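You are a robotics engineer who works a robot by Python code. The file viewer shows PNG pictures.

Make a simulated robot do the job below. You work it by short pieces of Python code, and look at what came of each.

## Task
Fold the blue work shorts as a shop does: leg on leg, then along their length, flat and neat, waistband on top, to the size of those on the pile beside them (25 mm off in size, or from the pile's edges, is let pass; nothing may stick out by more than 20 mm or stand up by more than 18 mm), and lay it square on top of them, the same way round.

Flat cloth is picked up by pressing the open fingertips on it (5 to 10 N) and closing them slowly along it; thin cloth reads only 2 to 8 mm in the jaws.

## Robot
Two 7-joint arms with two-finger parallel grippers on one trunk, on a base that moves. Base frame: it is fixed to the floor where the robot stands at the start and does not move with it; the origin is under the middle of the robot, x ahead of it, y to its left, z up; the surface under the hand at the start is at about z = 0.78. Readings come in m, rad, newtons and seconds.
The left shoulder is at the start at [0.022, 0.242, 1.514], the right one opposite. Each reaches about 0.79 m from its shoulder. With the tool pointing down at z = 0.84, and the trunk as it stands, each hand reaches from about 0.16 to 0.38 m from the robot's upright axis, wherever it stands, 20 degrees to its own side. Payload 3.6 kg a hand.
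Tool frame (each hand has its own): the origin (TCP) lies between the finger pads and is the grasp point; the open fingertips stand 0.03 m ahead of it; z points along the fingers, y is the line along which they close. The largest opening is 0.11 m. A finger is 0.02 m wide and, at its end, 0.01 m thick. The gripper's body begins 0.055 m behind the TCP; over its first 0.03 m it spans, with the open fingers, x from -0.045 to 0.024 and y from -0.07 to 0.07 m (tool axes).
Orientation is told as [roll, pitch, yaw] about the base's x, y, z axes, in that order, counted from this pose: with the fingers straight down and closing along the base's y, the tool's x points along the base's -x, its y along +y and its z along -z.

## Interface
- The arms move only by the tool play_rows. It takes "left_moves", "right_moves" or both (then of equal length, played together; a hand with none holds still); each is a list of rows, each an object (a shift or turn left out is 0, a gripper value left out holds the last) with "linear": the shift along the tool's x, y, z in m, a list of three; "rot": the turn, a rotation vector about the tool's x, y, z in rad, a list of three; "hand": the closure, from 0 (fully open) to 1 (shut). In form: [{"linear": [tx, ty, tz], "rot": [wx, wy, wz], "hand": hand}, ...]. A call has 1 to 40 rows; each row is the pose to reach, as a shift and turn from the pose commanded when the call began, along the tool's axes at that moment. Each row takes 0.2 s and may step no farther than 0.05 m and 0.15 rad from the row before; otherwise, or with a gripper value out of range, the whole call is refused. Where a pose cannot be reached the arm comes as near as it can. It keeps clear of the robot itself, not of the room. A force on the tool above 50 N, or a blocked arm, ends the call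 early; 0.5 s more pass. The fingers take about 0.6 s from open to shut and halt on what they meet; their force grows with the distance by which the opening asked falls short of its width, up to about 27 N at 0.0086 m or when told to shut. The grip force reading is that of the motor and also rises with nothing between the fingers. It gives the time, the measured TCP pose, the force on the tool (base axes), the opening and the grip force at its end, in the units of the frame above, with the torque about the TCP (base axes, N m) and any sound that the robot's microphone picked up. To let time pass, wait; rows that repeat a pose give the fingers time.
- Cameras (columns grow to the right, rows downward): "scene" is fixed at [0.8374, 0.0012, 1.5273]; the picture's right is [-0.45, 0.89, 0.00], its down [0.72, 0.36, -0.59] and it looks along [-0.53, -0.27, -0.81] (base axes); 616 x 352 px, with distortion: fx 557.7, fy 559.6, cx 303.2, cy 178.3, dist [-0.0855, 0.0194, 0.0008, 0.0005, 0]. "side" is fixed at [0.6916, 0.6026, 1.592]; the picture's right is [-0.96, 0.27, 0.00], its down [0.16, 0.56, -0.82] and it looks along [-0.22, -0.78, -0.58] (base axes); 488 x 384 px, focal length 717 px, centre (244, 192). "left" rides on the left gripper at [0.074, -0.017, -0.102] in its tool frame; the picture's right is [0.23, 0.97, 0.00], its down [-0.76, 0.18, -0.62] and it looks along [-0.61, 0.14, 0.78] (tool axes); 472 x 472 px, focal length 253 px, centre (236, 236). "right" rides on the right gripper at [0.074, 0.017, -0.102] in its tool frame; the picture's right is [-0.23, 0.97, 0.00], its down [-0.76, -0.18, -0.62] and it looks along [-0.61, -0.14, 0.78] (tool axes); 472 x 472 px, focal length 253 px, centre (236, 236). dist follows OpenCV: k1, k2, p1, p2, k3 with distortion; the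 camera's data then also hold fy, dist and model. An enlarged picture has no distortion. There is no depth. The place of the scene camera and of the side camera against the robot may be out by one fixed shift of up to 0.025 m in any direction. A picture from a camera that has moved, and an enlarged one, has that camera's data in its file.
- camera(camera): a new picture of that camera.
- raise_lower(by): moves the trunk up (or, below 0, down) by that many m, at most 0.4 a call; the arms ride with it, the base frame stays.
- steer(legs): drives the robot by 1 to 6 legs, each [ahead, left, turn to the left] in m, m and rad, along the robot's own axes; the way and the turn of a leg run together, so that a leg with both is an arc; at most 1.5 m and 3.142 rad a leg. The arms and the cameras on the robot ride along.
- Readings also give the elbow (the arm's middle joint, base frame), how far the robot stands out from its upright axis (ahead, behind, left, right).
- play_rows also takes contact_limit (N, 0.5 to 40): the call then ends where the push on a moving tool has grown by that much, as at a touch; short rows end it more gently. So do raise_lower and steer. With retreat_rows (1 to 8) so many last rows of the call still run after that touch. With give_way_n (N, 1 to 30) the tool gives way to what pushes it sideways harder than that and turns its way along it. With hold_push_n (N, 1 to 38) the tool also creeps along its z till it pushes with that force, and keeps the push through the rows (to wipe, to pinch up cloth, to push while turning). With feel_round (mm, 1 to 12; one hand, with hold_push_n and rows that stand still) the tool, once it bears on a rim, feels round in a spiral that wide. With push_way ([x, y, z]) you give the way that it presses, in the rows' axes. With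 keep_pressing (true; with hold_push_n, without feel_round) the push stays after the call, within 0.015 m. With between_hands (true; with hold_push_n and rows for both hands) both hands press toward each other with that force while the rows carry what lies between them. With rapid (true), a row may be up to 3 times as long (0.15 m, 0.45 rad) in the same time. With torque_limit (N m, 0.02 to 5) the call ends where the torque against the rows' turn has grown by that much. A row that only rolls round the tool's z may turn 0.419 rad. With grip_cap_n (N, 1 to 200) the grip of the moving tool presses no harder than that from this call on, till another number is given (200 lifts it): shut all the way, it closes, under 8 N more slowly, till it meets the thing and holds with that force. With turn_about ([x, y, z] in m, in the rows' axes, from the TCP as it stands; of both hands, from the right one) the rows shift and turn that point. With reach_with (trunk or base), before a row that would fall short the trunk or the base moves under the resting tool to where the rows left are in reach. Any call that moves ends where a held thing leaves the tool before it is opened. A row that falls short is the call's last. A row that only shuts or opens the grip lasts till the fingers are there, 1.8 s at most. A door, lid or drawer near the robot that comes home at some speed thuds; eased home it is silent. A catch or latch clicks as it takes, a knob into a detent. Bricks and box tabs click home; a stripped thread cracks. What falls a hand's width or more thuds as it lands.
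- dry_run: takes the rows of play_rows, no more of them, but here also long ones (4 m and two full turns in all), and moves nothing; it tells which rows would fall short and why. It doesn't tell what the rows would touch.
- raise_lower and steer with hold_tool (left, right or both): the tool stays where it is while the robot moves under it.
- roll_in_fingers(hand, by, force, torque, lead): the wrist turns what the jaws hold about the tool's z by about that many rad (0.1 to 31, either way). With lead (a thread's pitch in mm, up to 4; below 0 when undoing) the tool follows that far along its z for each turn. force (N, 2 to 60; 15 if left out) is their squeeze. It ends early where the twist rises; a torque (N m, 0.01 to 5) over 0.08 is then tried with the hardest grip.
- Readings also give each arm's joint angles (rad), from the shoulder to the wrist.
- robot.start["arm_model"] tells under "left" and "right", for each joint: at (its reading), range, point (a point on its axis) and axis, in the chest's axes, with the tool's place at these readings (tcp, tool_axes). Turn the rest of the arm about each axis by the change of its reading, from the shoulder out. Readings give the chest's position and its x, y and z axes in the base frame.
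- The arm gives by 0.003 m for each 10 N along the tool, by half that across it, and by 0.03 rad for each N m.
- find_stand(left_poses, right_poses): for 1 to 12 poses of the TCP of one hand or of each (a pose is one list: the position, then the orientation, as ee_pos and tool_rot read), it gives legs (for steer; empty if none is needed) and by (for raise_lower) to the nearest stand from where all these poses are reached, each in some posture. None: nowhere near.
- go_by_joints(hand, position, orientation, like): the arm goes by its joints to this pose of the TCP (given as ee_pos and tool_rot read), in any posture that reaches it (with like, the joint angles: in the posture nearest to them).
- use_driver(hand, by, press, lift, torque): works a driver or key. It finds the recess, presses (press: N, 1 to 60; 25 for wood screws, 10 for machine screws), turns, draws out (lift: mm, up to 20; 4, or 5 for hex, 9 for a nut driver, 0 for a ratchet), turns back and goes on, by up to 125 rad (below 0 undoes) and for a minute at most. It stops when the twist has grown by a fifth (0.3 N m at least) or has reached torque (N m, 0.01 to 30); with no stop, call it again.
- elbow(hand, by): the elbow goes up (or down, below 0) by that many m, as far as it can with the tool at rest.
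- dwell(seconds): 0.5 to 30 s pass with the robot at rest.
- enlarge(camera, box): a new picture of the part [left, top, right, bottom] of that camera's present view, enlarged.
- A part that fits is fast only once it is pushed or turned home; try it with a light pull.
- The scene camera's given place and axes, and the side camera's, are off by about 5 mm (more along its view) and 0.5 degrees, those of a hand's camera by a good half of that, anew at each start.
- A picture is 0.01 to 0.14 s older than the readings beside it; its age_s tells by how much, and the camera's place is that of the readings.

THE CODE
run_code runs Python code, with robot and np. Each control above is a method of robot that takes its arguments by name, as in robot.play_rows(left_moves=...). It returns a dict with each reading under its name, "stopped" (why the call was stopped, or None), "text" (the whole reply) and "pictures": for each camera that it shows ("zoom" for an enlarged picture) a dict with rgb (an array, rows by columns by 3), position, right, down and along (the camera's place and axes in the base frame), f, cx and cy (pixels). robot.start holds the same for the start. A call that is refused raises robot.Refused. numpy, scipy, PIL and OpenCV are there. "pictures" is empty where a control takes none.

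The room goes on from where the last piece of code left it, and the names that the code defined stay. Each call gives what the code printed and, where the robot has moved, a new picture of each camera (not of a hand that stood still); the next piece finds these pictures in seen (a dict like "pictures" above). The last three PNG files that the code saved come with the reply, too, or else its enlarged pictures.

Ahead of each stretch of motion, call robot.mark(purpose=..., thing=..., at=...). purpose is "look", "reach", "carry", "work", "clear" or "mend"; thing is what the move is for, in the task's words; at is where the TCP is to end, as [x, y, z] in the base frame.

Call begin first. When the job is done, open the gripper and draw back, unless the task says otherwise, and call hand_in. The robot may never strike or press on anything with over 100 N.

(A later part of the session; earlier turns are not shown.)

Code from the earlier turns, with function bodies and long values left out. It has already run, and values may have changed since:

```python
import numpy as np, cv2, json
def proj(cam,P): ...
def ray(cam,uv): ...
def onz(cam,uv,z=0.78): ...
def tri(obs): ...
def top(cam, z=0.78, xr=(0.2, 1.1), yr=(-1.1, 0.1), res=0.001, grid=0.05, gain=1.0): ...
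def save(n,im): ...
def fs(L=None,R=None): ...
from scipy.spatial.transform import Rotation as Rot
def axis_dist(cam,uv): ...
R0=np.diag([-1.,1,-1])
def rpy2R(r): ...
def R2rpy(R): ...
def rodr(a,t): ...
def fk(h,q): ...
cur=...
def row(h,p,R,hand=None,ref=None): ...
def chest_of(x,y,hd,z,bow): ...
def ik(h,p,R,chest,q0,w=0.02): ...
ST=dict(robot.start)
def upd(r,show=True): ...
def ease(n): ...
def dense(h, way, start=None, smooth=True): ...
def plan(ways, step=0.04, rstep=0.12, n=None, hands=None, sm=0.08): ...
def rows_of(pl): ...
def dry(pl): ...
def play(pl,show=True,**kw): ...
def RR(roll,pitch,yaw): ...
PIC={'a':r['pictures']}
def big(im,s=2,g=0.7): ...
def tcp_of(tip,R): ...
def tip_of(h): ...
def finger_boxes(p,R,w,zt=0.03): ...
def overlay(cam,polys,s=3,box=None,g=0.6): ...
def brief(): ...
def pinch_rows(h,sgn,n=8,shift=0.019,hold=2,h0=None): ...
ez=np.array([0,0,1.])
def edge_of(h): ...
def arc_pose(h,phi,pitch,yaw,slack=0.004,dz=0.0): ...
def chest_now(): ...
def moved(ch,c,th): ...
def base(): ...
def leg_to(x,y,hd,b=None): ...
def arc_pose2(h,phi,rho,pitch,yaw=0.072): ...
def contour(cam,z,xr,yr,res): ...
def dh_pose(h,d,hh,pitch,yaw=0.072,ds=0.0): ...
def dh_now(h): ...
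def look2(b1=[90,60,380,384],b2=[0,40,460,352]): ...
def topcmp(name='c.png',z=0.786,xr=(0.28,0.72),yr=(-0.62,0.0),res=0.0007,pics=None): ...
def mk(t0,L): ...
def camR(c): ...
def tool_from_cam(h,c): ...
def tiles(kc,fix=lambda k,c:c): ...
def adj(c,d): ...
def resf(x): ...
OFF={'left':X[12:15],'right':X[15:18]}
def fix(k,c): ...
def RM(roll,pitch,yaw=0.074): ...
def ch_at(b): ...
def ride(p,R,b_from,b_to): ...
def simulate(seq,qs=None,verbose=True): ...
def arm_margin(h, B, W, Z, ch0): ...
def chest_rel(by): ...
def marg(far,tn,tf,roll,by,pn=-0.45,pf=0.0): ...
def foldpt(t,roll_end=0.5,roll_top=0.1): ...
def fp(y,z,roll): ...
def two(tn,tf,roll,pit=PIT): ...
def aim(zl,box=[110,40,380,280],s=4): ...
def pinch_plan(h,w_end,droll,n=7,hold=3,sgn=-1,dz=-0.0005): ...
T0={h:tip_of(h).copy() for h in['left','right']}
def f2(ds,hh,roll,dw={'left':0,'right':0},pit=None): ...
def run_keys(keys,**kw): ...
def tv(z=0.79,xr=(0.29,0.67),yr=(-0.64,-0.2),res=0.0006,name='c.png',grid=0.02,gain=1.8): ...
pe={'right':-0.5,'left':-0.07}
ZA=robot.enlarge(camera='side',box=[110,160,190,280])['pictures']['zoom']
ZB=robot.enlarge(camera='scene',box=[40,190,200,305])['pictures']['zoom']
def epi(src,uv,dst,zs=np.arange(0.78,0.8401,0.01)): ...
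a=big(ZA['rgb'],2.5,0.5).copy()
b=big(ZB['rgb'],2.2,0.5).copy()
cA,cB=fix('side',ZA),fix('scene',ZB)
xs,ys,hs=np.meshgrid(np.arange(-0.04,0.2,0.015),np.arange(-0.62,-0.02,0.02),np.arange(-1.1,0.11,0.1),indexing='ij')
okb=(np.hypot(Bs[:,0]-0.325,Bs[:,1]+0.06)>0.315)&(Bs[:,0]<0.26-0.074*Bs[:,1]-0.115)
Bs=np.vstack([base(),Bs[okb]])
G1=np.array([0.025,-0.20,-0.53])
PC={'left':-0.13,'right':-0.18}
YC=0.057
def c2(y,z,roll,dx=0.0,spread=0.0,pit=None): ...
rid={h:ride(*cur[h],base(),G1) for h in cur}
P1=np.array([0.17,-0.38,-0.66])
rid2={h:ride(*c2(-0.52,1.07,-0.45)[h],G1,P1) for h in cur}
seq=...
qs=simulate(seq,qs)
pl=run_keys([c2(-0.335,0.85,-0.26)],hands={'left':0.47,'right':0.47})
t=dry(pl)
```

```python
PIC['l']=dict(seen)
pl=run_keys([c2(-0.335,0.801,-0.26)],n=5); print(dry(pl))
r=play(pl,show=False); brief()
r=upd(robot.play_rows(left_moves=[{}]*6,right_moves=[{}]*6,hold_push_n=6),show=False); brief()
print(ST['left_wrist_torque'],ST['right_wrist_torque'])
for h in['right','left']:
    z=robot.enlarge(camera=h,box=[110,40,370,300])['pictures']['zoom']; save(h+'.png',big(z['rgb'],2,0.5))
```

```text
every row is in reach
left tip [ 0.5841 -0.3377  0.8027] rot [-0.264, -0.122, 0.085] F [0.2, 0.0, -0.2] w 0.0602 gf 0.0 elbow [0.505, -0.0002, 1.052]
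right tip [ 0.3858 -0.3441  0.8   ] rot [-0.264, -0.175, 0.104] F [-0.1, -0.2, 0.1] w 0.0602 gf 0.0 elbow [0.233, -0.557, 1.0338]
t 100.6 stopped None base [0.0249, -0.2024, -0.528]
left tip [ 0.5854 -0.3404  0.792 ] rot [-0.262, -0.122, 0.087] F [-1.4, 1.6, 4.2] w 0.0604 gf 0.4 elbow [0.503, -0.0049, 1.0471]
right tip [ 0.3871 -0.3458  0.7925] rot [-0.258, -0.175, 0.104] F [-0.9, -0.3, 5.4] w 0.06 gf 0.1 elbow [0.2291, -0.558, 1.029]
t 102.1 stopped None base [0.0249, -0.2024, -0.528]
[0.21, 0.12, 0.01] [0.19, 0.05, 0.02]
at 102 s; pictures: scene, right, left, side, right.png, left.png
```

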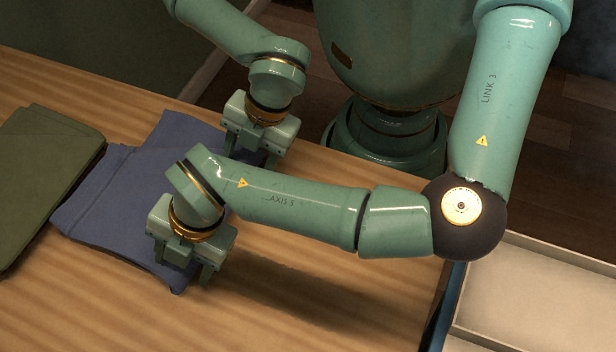

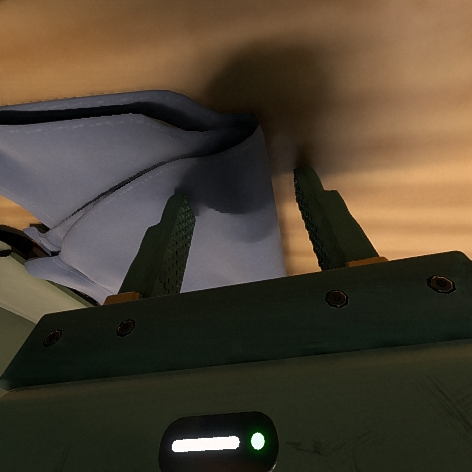

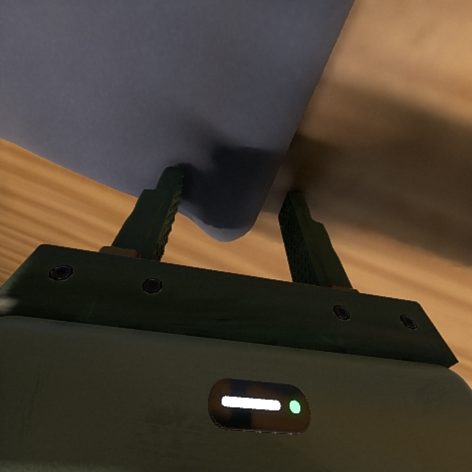

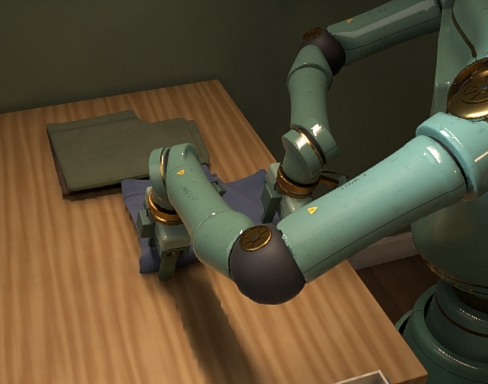

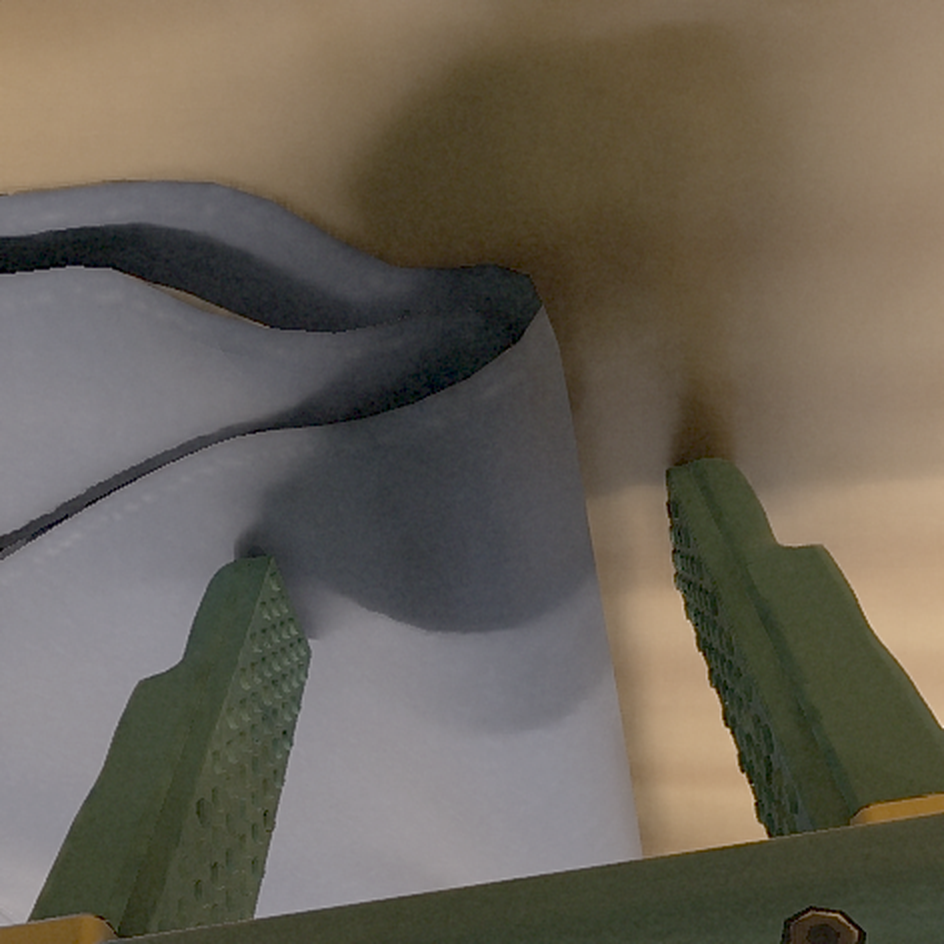

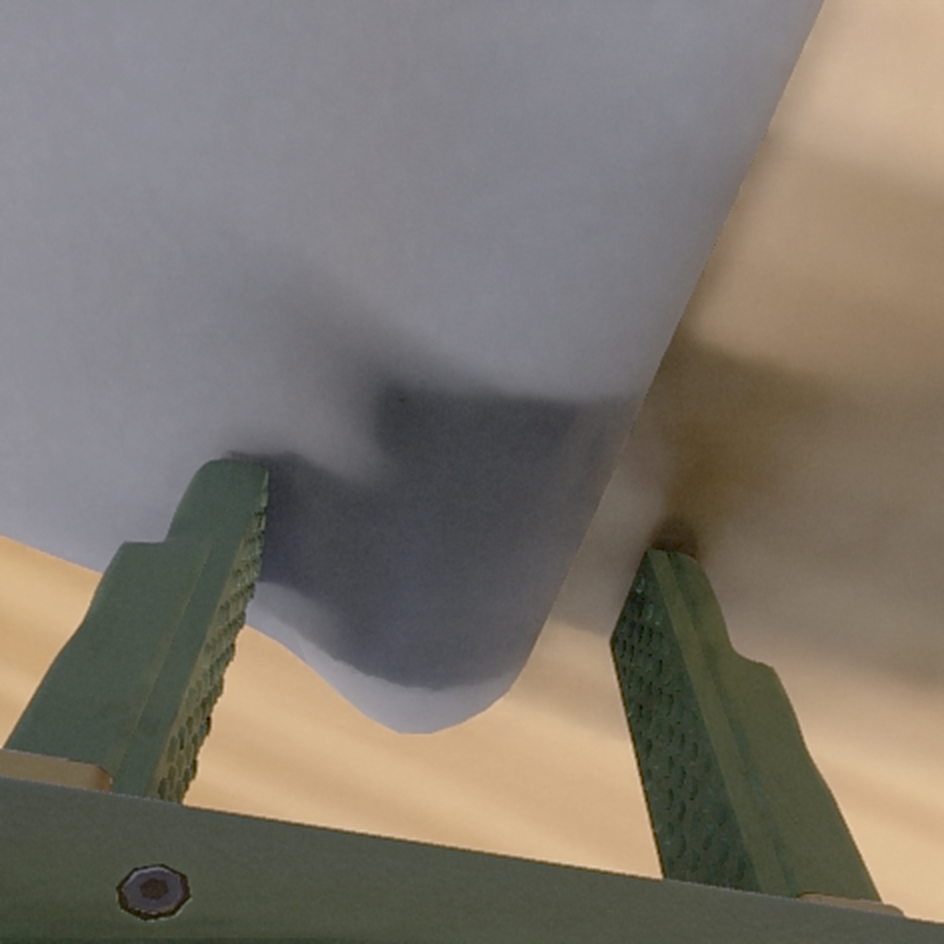

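```python
ef=np.array([np.cos(YC),np.sin(YC),0])
def scoop_plan(h,w_end=0.013,n=9,hold=3):
    p,R=cur[h]; w0=ST[h+'_gripper_width']; piv=p+R@np.array([0,-w0/2,0.03]); r0=np.arcsin(-R[2,1]); dz0=np.sin(r0)*(w0+0.01); L=[]
    for i in range(n):
        t=(i+1)/n; w=w0+(w_end-w0)*t; dz=dz0+(0.0108-dz0)*t; ro=np.arcsin(dz/(w+0.01))
        Ri=Rot.from_rotvec(-(ro-r0)*ef).as_matrix()@R
        L.append((piv+[0,0,dz-dz0+0.0006*t]-Ri@np.array([0,-w/2,0.03]),Ri,1-w/0.11))
    L.append((L[-1][0],L[-1][1],(1+L[-1][2])/2)); L+=[(L[-1][0],L[-1][1],1.0)]*hold
    return L
pl={h:scoop_plan(h) for h in['left','right']}; print(dry(pl))
r=play(pl,show=False,hold_push_n=6); brief()
for h in['right','left']:
    z=robot.enlarge(camera=h,box=[110,40,370,300])['pictures']['zoom']; save(h+'.png',big(z['rgb'],2,0.5))
z=robot.enlarge(camera='scene',box=[40,110,320,320])['pictures']['zoom']; save('b.png',big(z['rgb'],2.2,0.55))
```

```text
every row is in reach
left tip [ 0.5864 -0.3653  0.7904] rot [-0.502, -0.112, 0.114] F [-1.3, 0.2, 6.7] w 0.0093 gf 27.0 elbow [0.491, 0.0159, 1.028]
right tip [ 0.3886 -0.3697  0.7908] rot [-0.508, -0.159, 0.148] F [0.4, 1.3, 7.2] w 0.0125 gf 27.0 elbow [0.2469, -0.533, 1.0461]
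t 106.2 stopped None base [0.0249, -0.2024, -0.528]
at 106 s; pictures: scene, right, left, side, right.png, left.png, b.png
```

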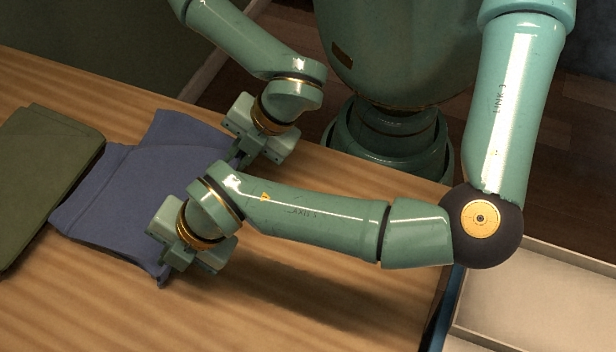

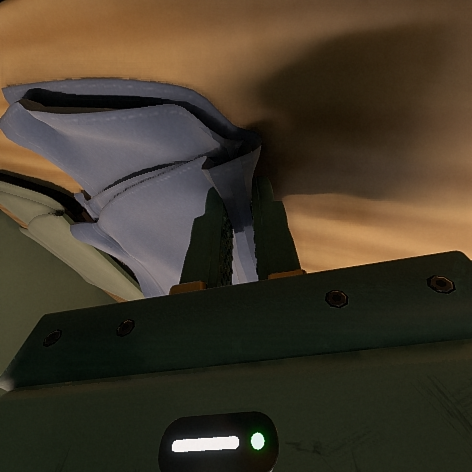

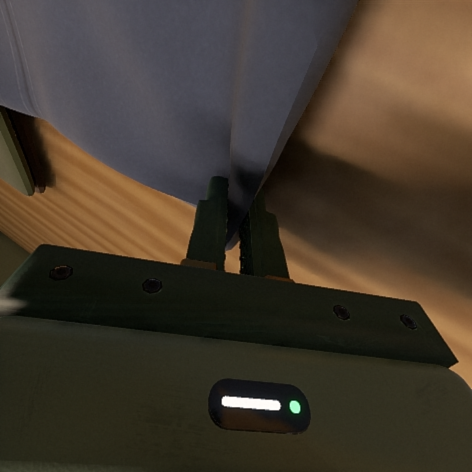

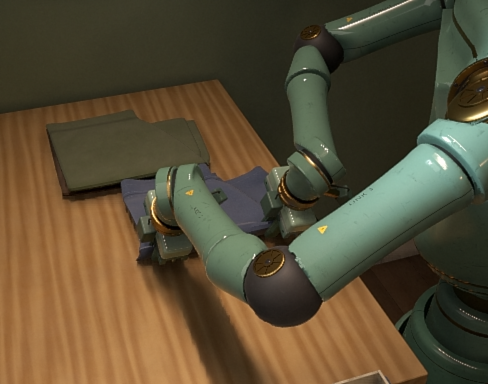

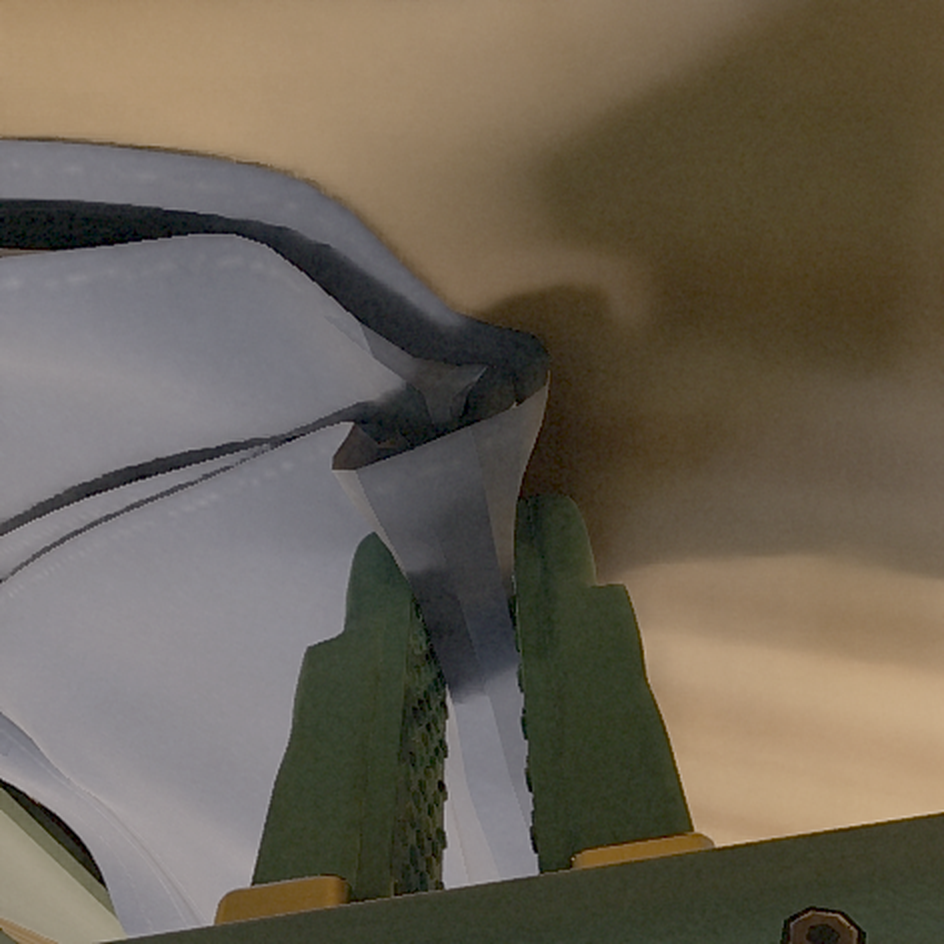

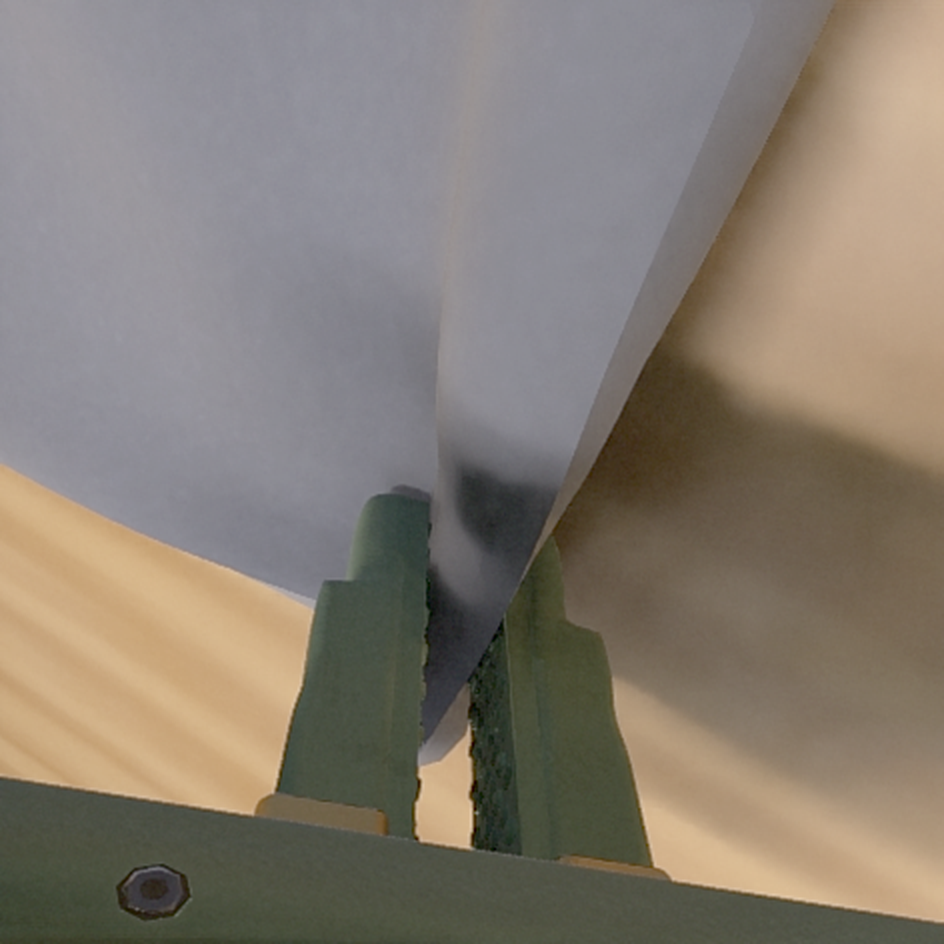

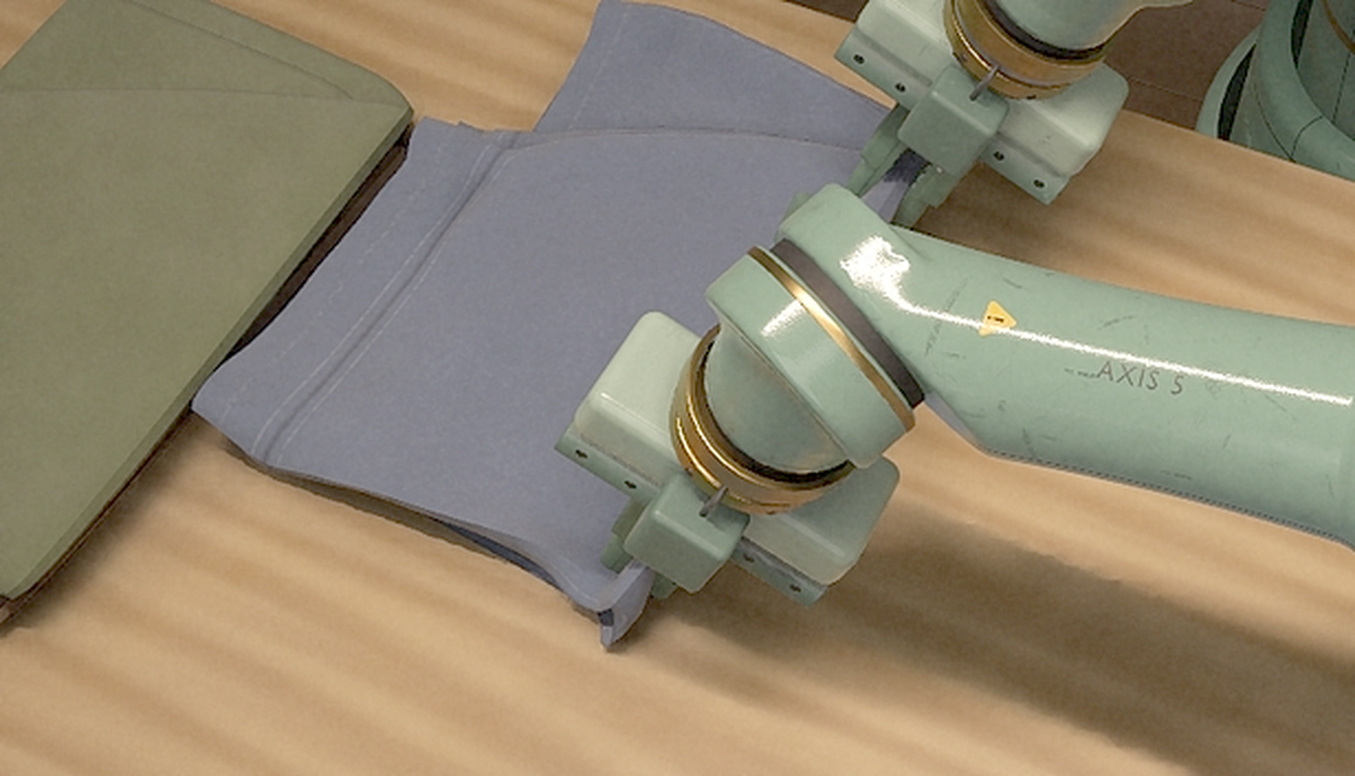

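```python
U0={h:(tip_of(h).copy(),cur[h][1].copy()) for h in['left','right']}
es2=np.array([np.sin(YC),-np.cos(YC),0])
def c3(ds,z,droll=0.0,dw=0.0,spread=0.0):
    out={}
    for h,(t,R) in U0.items():
        Ri=Rot.from_rotvec(droll*ef).as_matrix()@R; sg=1 if h=='left' else -1
        out[h]=(tcp_of(t+ds*es2+(dw+sg*spread/2)*ef+(z-0.79)*ez,Ri),Ri)
    return out
keys=[c3(0.004,0.815),c3(0.09,0.92,0.05),c3(0.155,1.0,0.08),c3(0.165,1.06,0.08)]
pl=run_keys(keys,n=15,sm=0.12); t=dry(pl); print(t)
robot.mark(purpose='carry',thing='folded blue work shorts, onto the pile',at=c3(0.255,0.825,-0.1,0.092)['left'][0].tolist())
if 'every row' in t:
    r=play(pl,show=False); brief(); look2([40,20,360,300],[0,20,380,330])
```

```text
every row is in reach
left tip [ 0.5972 -0.5323  1.0557] rot [-0.413, -0.117, 0.106] F [-0.1, -0.5, -1.9] w 0.0083 gf 25.4 elbow [0.493, -0.1771, 1.178]
right tip [ 0.3995 -0.5363  1.0575] rot [-0.421, -0.161, 0.127] F [0.6, -0.2, -1.4] w 0.0119 gf 27.2 elbow [0.1769, -0.6769, 1.2288]
t 110.2 stopped None base [0.0249, -0.2024, -0.528]
at 111 s; pictures: scene, right, left, side, a.png, b.png
```

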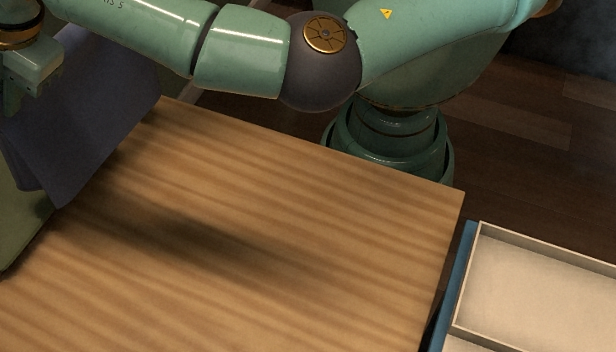

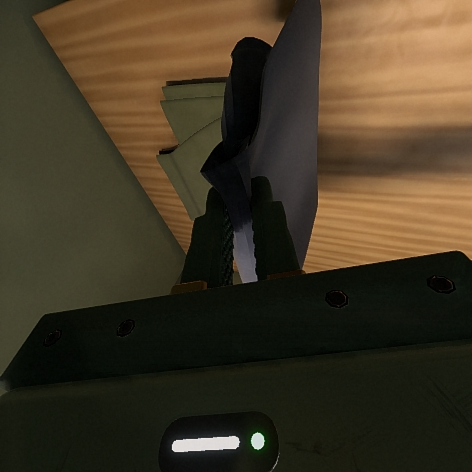

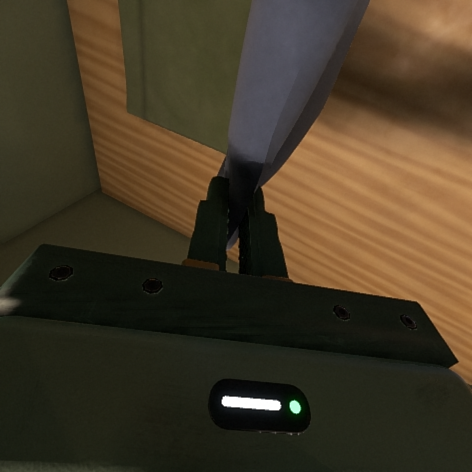

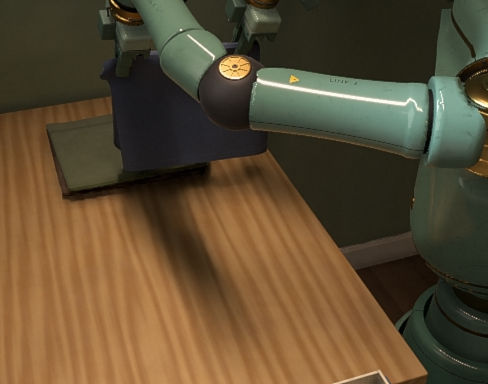

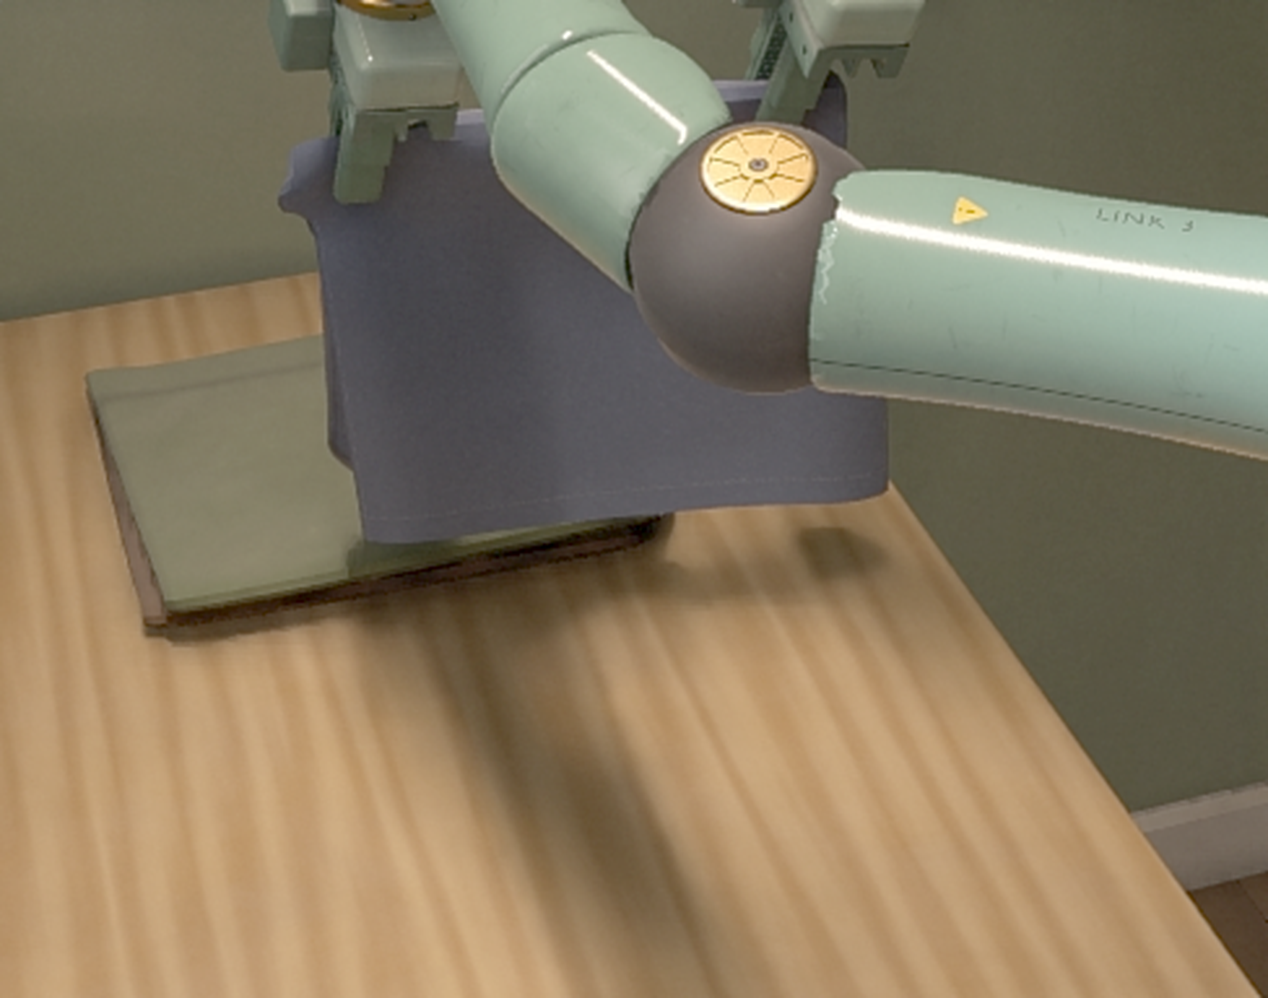

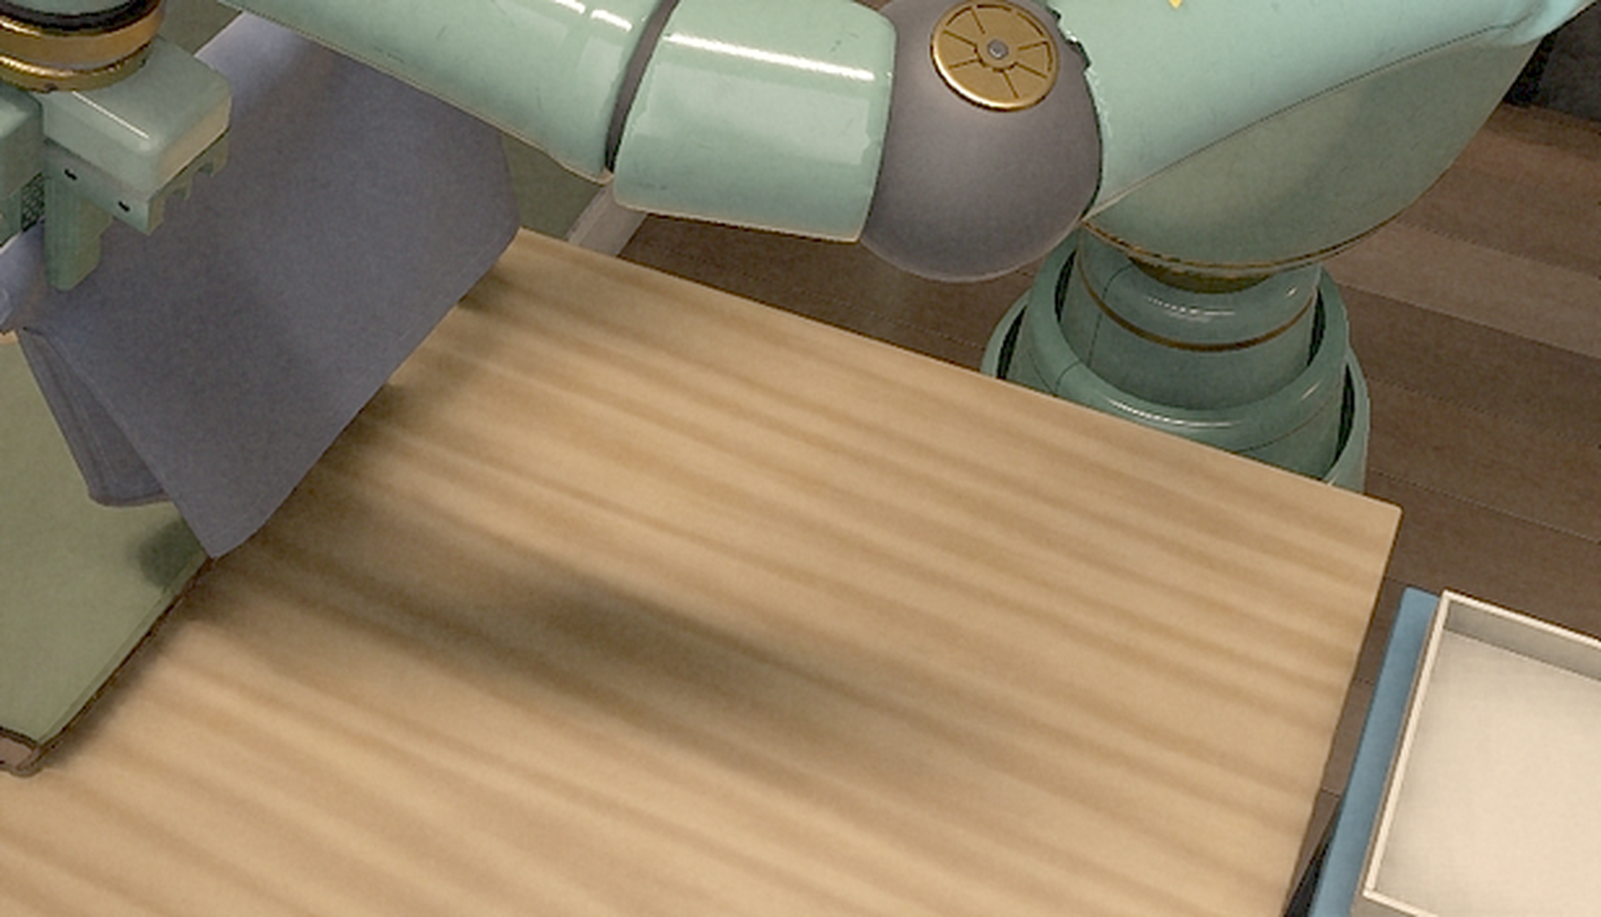

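```python
Z1=robot.enlarge(camera='side',box=[40,20,360,300])['pictures']['zoom']; Z2=robot.enlarge(camera='scene',box=[0,20,380,330])['pictures']['zoom']
c1,c2_=fix('side',Z1),fix('scene',Z2)
for n,u1,u2 in[('hem far',(366,541),(217,559)),('hem near',(888,490),(519,228)),('band lower seam far',(331,450),(97,499)),('crotch',(279,205),(8,333))]:
    p,e=tri([(c1,np.array(u1)/2.6),(c2_,np.array(u2)/2.6)]); print(n,p.round(3),np.round(e,4))
z=robot.enlarge(camera='right',box=[160,0,350,230])['pictures']['zoom']; save('right.png',big(z['rgb'],2.4,0.4))
z=robot.enlarge(camera='scene',box=[0,90,150,240])['pictures']['zoom']; save('b.png',big(z['rgb'],2.4,0.45))
P1=np.array([0.168,-0.375,-0.66])
rid2={h:ride(*cur[h],base(),P1) for h in cur}; print({h:(rid2[h][0]+0.03*rid2[h][1][:,2]).round(3) for h in cur}, ride(ST['right_elbow'],R0,base(),P1)[0])
seq=[('rid',P1,rid2),('over',P1,c3(0.475,1.05,-0.12,0.092)),('mid',P1,c3(0.37,0.93,-0.15,0.092)),('down',P1,c3(0.255,0.825,-0.25,0.092))]
_=simulate(seq)
for k in seq[1:]: print({h:(p+0.03*R[:,2]).round(3) for h,(p,R) in k[2].items()})
```

```text
hem far [ 0.615 -0.522  0.858] [0.0009 0.0009]
hem near [ 0.324 -0.557  0.815] [0.0018 0.0018]
band lower seam far [ 0.623 -0.582  0.879] [0.0019 0.0019]
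crotch [ 0.638 -0.516  1.055] [0.0005 0.0005]
{'left': array([ 0.692, -0.777,  1.056]), 'right': array([ 0.495, -0.755,  1.057])} [ 0.25622543 -0.86537794  1.2288    ]
rid   left  err 0.0000 dist 0.549 elbow [ 0.64 -0.41  1.18] ymin -0.41 zmin 1.18 wrist(chest) [0.51 0.06 0.17] q [ 1.74  0.14 -1.23  1.05  1.84 -1.74  2.02]
rid   right err 0.0000 dist 0.395 elbow [ 0.26 -0.87  1.23] ymin -0.87 zmin 1.23 wrist(chest) [ 0.33 -0.05  0.14] q [ 1.93  0.39 -1.5   1.91  2.27 -2.37  1.72]
over  left  err 0.0000 dist 0.563 elbow [ 0.62 -0.43  1.16] ymin -0.43 zmin 1.16 wrist(chest) [0.53 0.04 0.15] q [ 1.69  0.06 -1.21  0.93  1.6  -1.43  2.  ]
over  right err 0.0000 dist 0.396 elbow [ 0.23 -0.89  1.18] ymin -0.89 zmin 1.18 wrist(chest) [ 0.37 -0.09  0.12] q [ 1.77  0.5  -1.42  1.9   1.99 -2.47  1.43]
mid   left  err 0.0000 dist 0.469 elbow [ 0.67 -0.31  1.08] ymin -0.41 zmin 1.08 wrist(chest) [0.47 0.13 0.01] q [ 1.4   0.47 -1.29  1.55  1.36 -1.27  2.19]
mid   right err 0.0000 dist 0.378 elbow [ 0.29 -0.84  1.14] ymin -0.88 zmin 1.14 wrist(chest) [ 0.31 -0.01 -0.02] q [ 1.65  0.26 -1.7   1.98  1.86 -2.45  1.84]
down  left  err 0.0000 dist 0.407 elbow [ 0.65 -0.18  1.03] ymin -0.29 zmin 1.03 wrist(chest) [ 0.41  0.23 -0.12] q [ 1.05  0.82 -1.29  1.85  0.99 -0.9   2.14]
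down  right err 0.0000 dist 0.431 elbow [ 0.36 -0.73  1.08] ymin -0.83 zmin 1.08 wrist(chest) [ 0.25  0.09 -0.15] q [ 1.49 -0.16 -1.99  1.74  1.82 -2.48  2.17]
{'left': array([ 0.705, -0.834,  1.05 ]), 'right': array([ 0.507, -0.839,  1.051])}
{'left': array([ 0.699, -0.729,  0.93 ]), 'right': array([ 0.501, -0.734,  0.931])}
{'left': array([ 0.693, -0.615,  0.825]), 'right': array([ 0.495, -0.619,  0.826])}
at 112 s; pictures: right.png, b.png
```

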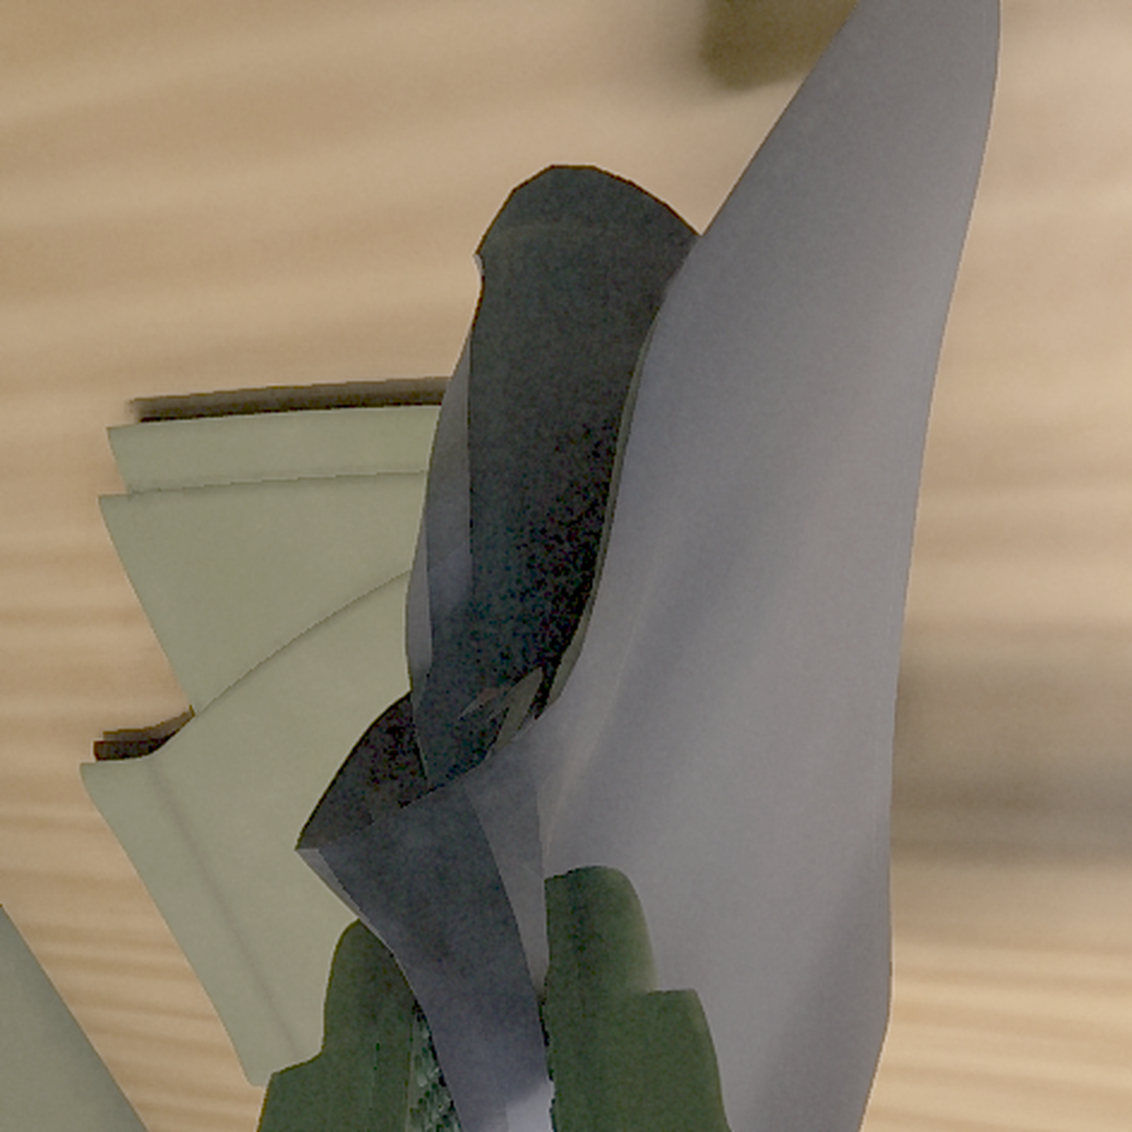

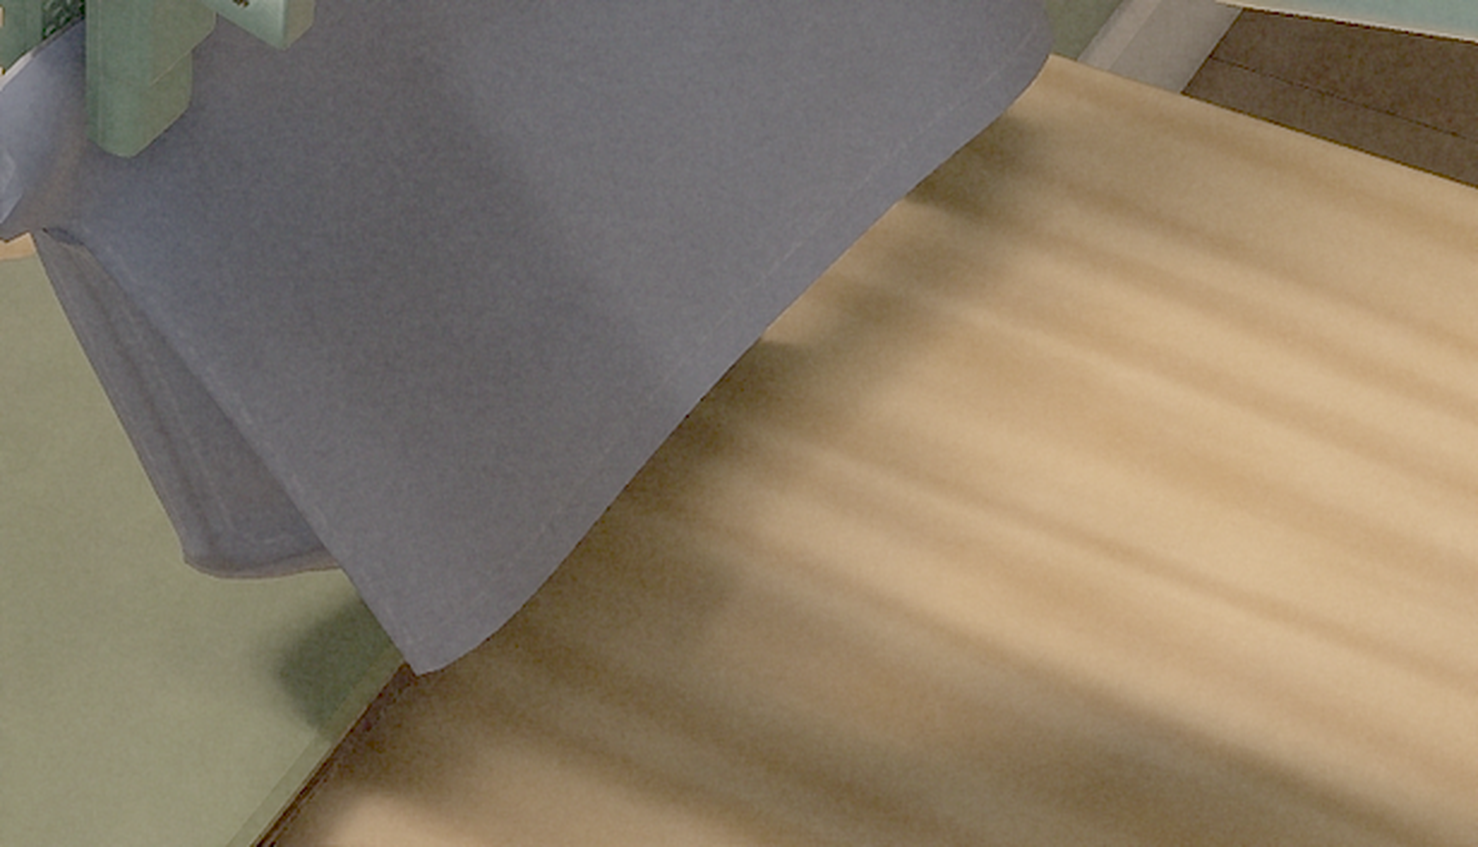

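```python
Z3=robot.enlarge(camera='side',box=[85,60,165,185])['pictures']['zoom']; Z4=robot.enlarge(camera='scene',box=[0,120,100,215])['pictures']['zoom']
a=big(Z3['rgb'],2.6,0.4).copy(); b=big(Z4['rgb'],2.4,0.4).copy()
for z in np.arange(0.82,0.921,0.02):
    for y,col in((-0.54,(255,0,0)),(-0.56,(255,255,0)),(-0.58,(0,255,0))):
        for im,c,s in((a,fix('side',Z3),2.6),(b,fix('scene',Z4),2.4)):
            u=proj(c,[0.63,y,z])*s; cv2.circle(im,(int(u[0]),int(u[1])),2,col,-1)
save('a.png',a); save('b.png',b)
z=robot.enlarge(camera='right',box=[180,0,340,160])['pictures']['zoom']; save('right.png',big(z['rgb'],2.4,0.3)); Z5=z
```

```text
at 112 s; pictures: a.png, b.png, right.png
```

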